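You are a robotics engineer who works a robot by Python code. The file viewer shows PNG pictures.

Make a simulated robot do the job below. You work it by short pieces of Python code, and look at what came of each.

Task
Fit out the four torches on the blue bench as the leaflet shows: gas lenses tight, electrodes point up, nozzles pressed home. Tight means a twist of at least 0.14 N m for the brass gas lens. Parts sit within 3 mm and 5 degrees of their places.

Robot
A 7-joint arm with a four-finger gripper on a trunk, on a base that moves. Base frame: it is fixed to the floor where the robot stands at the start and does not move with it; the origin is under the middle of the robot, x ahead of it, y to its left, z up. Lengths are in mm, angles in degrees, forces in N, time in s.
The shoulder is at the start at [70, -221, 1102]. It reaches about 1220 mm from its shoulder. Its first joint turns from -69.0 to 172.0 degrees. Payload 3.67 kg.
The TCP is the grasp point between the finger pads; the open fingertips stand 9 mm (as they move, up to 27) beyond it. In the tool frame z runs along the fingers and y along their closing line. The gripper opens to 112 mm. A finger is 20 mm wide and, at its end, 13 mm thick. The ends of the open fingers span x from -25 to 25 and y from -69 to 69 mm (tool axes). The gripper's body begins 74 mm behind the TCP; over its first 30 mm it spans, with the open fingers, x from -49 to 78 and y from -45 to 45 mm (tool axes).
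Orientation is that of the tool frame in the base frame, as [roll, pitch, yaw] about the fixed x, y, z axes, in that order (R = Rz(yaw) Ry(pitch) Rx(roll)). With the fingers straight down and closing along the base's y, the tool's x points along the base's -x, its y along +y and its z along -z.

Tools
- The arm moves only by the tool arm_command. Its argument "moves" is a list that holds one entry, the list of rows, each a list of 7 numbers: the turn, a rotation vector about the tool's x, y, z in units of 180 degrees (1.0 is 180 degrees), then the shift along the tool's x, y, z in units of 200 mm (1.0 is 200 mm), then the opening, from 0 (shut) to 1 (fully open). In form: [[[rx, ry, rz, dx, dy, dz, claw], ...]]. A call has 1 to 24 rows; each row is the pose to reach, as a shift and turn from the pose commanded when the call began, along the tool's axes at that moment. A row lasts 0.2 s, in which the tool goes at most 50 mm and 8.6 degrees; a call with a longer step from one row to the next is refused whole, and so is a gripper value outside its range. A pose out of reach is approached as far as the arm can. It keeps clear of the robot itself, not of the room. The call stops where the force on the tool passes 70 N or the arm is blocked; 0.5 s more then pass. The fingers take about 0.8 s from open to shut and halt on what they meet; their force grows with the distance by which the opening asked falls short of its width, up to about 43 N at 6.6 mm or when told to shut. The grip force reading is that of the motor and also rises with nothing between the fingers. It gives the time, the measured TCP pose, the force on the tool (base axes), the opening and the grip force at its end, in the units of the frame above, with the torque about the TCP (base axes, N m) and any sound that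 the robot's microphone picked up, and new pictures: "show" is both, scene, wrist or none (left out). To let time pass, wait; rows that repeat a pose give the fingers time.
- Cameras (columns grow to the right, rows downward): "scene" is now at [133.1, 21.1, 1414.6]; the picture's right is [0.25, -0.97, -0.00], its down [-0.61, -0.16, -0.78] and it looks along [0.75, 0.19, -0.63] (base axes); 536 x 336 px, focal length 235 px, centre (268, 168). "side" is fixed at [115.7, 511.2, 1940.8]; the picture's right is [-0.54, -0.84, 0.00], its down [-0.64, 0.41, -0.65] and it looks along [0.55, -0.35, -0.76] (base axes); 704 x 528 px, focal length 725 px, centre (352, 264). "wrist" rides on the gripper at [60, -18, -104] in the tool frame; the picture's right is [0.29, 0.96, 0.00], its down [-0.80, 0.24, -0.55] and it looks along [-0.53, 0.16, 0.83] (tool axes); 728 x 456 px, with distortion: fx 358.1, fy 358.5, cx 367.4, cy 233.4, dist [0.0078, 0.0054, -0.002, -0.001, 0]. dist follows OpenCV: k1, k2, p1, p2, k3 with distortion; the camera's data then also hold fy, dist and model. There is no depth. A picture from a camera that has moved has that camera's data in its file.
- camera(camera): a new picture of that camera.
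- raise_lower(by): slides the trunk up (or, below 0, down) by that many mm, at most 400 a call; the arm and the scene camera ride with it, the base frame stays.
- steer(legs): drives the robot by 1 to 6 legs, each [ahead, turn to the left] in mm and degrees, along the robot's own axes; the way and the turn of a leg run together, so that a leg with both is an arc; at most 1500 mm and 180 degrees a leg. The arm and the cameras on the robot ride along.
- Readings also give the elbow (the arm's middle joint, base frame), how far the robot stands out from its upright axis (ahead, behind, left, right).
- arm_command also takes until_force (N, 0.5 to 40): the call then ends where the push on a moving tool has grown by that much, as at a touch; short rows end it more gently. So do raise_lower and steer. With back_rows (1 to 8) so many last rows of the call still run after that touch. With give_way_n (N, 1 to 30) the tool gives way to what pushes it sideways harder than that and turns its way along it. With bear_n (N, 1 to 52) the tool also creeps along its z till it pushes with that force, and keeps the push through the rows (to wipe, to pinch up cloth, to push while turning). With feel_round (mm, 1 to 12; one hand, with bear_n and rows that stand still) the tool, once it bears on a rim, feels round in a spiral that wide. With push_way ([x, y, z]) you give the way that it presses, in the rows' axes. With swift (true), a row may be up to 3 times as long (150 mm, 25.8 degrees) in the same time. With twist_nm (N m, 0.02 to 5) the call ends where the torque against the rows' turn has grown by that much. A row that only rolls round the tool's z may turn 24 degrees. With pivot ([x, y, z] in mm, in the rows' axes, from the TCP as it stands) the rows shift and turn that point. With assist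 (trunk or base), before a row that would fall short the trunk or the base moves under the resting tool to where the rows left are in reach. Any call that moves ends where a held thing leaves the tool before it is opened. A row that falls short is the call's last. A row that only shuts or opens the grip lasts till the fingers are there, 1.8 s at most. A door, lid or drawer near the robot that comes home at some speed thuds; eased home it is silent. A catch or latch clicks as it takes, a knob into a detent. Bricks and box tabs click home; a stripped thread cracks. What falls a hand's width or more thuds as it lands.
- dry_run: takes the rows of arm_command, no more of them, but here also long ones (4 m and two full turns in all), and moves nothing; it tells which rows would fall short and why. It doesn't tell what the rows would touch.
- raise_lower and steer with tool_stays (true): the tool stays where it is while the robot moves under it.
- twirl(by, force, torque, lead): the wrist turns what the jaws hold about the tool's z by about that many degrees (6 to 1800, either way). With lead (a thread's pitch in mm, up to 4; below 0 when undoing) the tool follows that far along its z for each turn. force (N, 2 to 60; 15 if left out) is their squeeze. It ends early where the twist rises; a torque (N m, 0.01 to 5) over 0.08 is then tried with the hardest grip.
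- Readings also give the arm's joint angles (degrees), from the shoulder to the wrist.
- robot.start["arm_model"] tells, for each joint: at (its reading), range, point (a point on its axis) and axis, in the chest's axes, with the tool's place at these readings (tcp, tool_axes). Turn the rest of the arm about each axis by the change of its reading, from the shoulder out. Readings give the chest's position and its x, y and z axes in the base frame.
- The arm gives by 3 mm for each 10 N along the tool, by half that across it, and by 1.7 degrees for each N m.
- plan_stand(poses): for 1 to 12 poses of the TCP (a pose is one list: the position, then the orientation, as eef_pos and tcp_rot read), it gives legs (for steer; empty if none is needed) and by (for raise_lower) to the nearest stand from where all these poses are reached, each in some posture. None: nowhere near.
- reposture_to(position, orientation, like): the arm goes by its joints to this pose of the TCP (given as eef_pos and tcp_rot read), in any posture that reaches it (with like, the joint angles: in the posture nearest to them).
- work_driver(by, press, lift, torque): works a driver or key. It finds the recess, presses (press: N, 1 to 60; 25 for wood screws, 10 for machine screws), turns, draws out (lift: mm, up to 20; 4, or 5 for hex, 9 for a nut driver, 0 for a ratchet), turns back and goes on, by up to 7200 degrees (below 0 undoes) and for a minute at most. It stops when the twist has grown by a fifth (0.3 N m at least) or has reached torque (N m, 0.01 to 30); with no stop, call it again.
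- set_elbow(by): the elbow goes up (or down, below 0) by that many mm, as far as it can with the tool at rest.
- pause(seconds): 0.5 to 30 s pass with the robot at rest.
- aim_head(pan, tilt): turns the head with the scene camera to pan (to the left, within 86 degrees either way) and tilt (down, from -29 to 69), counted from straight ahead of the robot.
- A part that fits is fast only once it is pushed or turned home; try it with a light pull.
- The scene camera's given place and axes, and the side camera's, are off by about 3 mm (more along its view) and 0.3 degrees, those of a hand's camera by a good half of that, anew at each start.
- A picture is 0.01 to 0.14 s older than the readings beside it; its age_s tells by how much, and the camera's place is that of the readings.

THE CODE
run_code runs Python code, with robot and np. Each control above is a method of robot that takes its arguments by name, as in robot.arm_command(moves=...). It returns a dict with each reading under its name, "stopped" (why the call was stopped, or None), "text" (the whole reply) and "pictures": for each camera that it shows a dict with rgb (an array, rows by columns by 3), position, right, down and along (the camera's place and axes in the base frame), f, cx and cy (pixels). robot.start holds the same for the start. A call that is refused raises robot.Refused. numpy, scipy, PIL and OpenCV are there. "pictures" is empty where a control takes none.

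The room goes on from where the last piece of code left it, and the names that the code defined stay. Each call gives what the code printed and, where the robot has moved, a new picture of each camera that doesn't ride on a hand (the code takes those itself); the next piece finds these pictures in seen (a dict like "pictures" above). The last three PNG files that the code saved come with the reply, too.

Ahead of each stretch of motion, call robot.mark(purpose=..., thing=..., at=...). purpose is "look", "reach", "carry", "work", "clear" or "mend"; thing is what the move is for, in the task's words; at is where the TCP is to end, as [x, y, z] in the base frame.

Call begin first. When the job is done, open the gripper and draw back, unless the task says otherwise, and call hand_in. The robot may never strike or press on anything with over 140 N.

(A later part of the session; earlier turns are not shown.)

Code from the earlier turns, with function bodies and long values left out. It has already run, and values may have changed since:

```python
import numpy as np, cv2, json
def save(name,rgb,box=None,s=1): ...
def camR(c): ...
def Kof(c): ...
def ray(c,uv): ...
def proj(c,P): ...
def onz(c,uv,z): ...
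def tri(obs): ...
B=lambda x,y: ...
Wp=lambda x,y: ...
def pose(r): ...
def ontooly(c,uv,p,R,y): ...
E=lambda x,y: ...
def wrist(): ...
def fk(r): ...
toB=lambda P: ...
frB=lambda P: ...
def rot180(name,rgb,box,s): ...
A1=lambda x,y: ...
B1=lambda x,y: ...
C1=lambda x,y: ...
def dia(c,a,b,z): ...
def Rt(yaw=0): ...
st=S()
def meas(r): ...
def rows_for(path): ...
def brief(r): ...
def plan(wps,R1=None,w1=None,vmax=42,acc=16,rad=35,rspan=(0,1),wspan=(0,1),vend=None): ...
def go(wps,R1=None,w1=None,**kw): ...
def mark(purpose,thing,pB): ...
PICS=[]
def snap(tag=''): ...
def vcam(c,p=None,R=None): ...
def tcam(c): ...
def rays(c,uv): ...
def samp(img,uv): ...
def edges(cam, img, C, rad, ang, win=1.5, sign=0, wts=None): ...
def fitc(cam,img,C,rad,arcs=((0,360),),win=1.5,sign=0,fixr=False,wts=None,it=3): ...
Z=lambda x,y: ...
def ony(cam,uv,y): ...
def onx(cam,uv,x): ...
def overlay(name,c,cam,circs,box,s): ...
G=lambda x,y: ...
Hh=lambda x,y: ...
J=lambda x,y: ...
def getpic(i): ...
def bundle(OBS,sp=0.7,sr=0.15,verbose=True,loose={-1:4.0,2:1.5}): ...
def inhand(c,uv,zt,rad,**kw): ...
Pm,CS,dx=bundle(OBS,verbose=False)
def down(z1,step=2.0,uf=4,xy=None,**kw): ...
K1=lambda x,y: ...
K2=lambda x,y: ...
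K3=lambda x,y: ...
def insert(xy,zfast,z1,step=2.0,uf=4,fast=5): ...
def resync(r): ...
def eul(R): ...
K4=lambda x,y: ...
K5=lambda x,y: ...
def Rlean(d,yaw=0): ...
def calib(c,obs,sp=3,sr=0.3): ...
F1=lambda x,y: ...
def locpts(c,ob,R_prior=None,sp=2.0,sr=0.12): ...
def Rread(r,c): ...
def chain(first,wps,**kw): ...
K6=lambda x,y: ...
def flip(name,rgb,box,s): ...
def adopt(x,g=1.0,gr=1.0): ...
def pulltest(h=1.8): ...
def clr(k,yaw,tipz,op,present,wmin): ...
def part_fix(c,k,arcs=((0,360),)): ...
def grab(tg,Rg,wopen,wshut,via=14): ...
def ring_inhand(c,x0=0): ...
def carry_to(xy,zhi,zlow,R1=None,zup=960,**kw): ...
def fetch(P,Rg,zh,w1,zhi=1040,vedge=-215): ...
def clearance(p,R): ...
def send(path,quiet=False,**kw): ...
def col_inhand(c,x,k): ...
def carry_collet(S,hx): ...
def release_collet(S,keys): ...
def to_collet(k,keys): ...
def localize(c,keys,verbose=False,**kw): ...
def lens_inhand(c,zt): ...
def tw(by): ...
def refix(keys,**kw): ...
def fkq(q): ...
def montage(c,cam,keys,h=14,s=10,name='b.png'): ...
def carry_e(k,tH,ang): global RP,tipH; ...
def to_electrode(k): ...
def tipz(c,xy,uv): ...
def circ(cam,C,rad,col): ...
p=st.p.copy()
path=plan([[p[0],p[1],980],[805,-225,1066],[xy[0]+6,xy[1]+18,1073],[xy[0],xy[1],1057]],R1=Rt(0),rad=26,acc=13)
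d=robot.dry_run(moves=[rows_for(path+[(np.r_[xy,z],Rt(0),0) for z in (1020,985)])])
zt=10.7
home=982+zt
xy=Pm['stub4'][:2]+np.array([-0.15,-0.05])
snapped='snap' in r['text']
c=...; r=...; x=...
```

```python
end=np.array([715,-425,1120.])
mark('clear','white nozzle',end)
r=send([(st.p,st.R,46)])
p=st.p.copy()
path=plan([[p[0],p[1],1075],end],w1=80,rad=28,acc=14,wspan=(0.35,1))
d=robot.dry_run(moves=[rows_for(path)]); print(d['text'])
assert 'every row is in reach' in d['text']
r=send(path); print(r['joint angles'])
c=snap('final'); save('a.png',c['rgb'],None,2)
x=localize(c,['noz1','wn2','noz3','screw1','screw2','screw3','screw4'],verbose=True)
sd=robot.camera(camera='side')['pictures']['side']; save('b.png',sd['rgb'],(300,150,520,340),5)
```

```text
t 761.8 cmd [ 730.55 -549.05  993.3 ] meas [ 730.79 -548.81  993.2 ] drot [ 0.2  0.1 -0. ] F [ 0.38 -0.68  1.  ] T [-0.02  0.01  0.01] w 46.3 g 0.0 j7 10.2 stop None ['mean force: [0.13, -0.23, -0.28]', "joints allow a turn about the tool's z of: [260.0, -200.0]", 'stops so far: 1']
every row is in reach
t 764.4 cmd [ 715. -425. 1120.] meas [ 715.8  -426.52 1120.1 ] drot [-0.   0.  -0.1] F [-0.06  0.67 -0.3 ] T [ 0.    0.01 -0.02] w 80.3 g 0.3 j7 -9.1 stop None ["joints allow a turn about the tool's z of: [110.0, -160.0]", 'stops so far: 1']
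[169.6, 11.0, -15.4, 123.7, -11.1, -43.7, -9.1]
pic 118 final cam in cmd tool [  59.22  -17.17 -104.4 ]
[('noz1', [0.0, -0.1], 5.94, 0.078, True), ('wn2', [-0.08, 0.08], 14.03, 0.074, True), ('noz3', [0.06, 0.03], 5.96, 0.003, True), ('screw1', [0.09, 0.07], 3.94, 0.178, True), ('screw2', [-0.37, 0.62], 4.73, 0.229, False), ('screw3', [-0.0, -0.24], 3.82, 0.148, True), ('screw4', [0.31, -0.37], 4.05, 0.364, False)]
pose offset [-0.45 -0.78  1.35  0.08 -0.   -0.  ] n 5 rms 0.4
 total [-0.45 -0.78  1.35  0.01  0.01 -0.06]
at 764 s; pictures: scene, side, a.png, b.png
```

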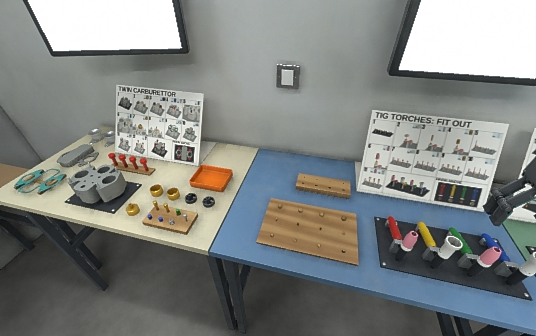

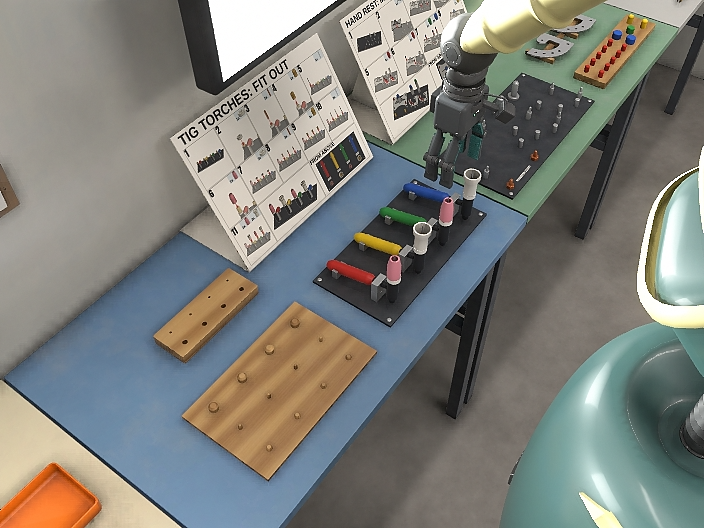

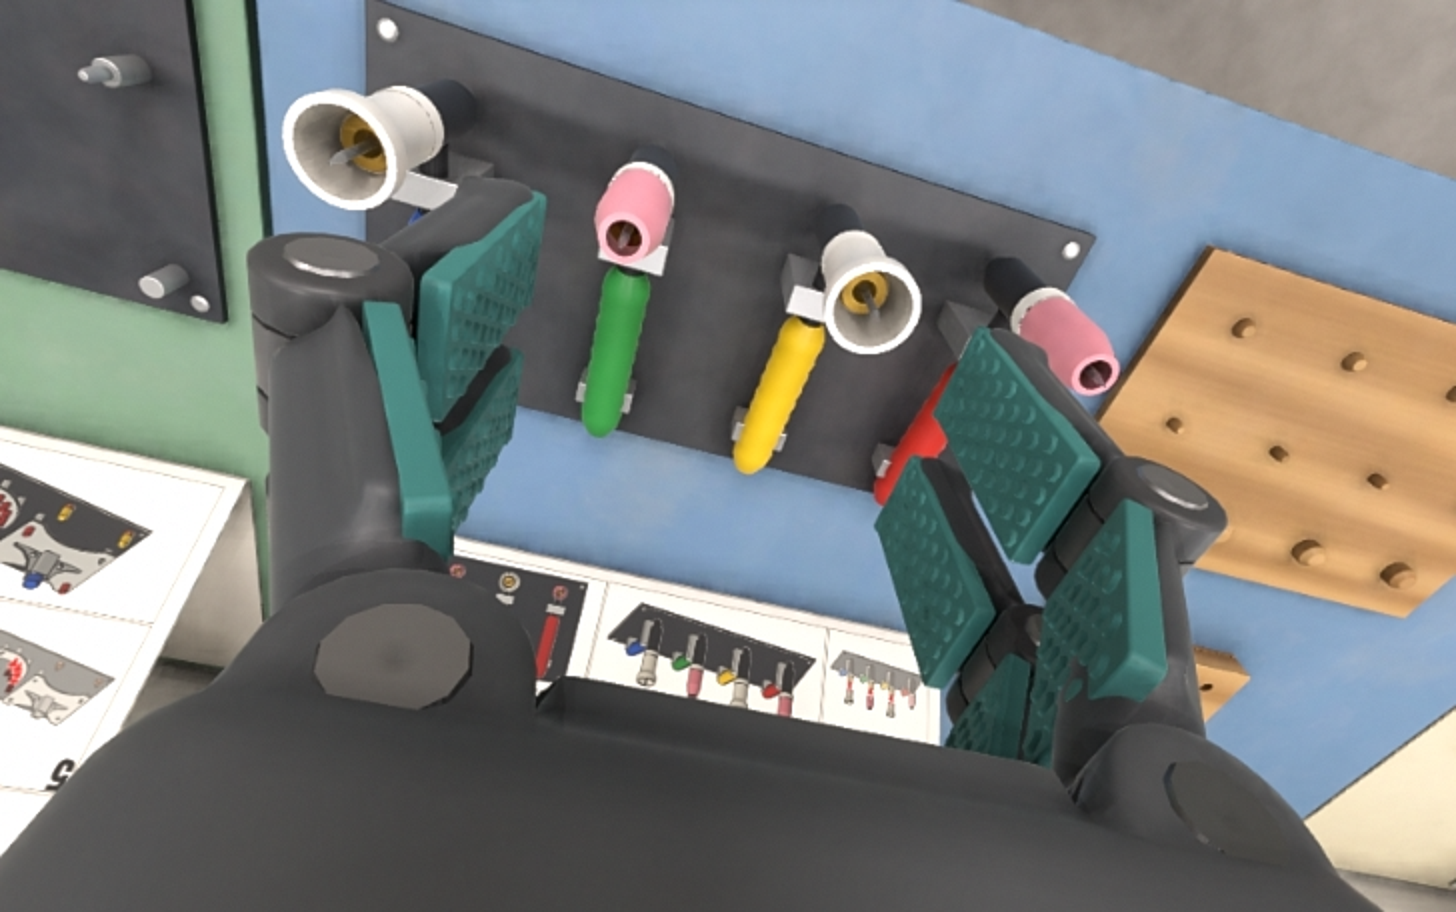

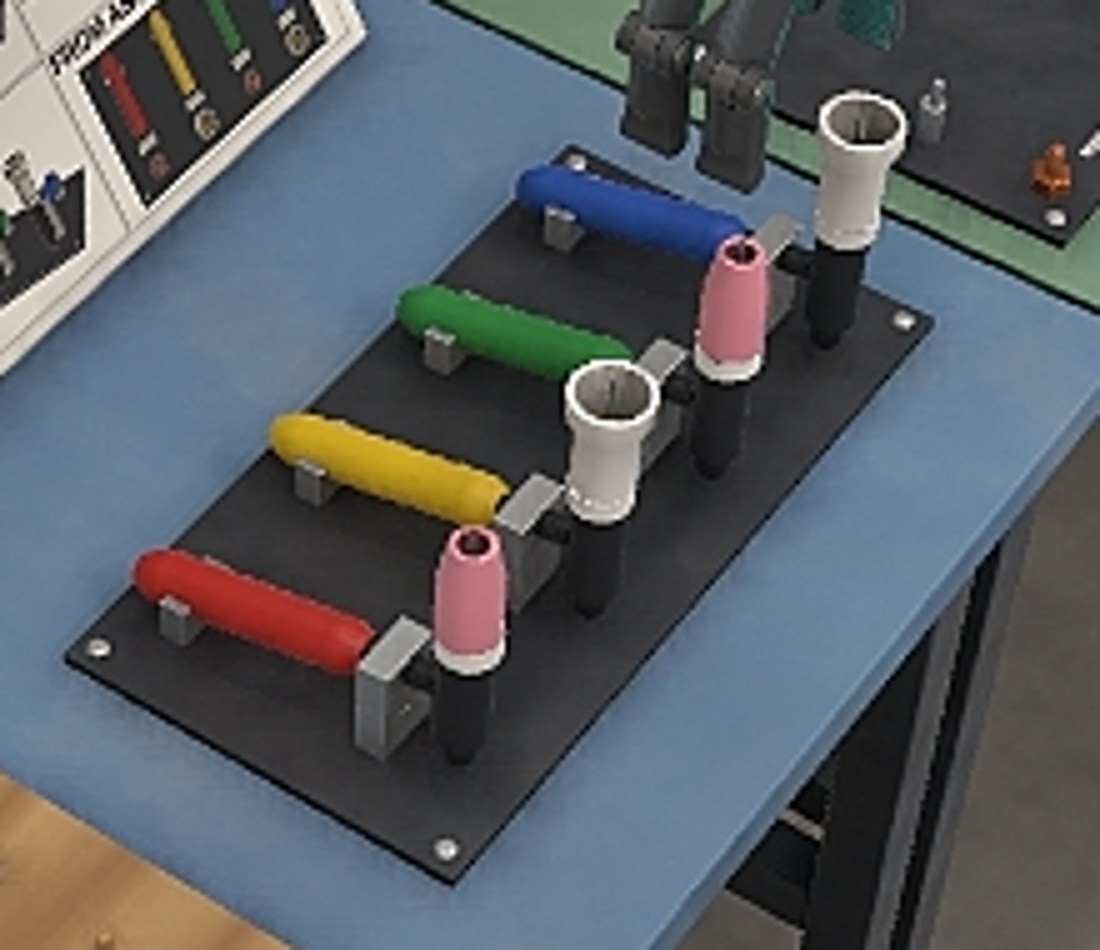

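```python
cam=c['fit']
for k,rad in ((1,6.0),(2,14.15),(3,6.0),(4,14.15)):
    C,rr,e,_=fitc(cam,c['rgb'],np.r_[Pm['stub%d'%k][:2],982.1],rad,sign=1)
    print('nozzle',k,'off axis',(C[:2]-Pm['stub%d'%k][:2]).round(2),'r',rr,e)
print('blue tip',tipz(PICS[109],Pm['stub4'],Wp(74,349)))
print('green tip',tipz(PICS[115],Pm['stub3'],Wp(1156,528)))
print('yellow tip',tipz(PICS[90],Pm['stub2'],Wp(1211,470)))
print('red tip',tipz(PICS[102],Pm['stub1'],Wp(1179,546)))
print('blue tip after nozzle',tipz(c,Pm['stub4'],Wp(329,164)))
```

```text
nozzle 1 off axis [0.07 0.04] r 5.95 0.077
nozzle 2 off axis [-0.17 -0.39] r 14.03 0.074
nozzle 3 off axis [ 0.17 -0.48] r 5.96 0.003
nozzle 4 off axis [-0.15 -0.65] r 13.98 0.077
blue tip (np.float64(991.61), array([-0.96, -1.79]))
green tip (np.float64(990.84), array([ 1.01, -0.8 ]))
yellow tip (np.float64(990.62), array([-0.89,  0.37]))
red tip (np.float64(991.35), array([ 0.37, -0.3 ]))
blue tip after nozzle (np.float64(992.03), array([-0.56, -1.3 ]))
at 764 s; pictures: none, as the robot has not moved
```

Request:
hand_in()

```text
Handed in.
```

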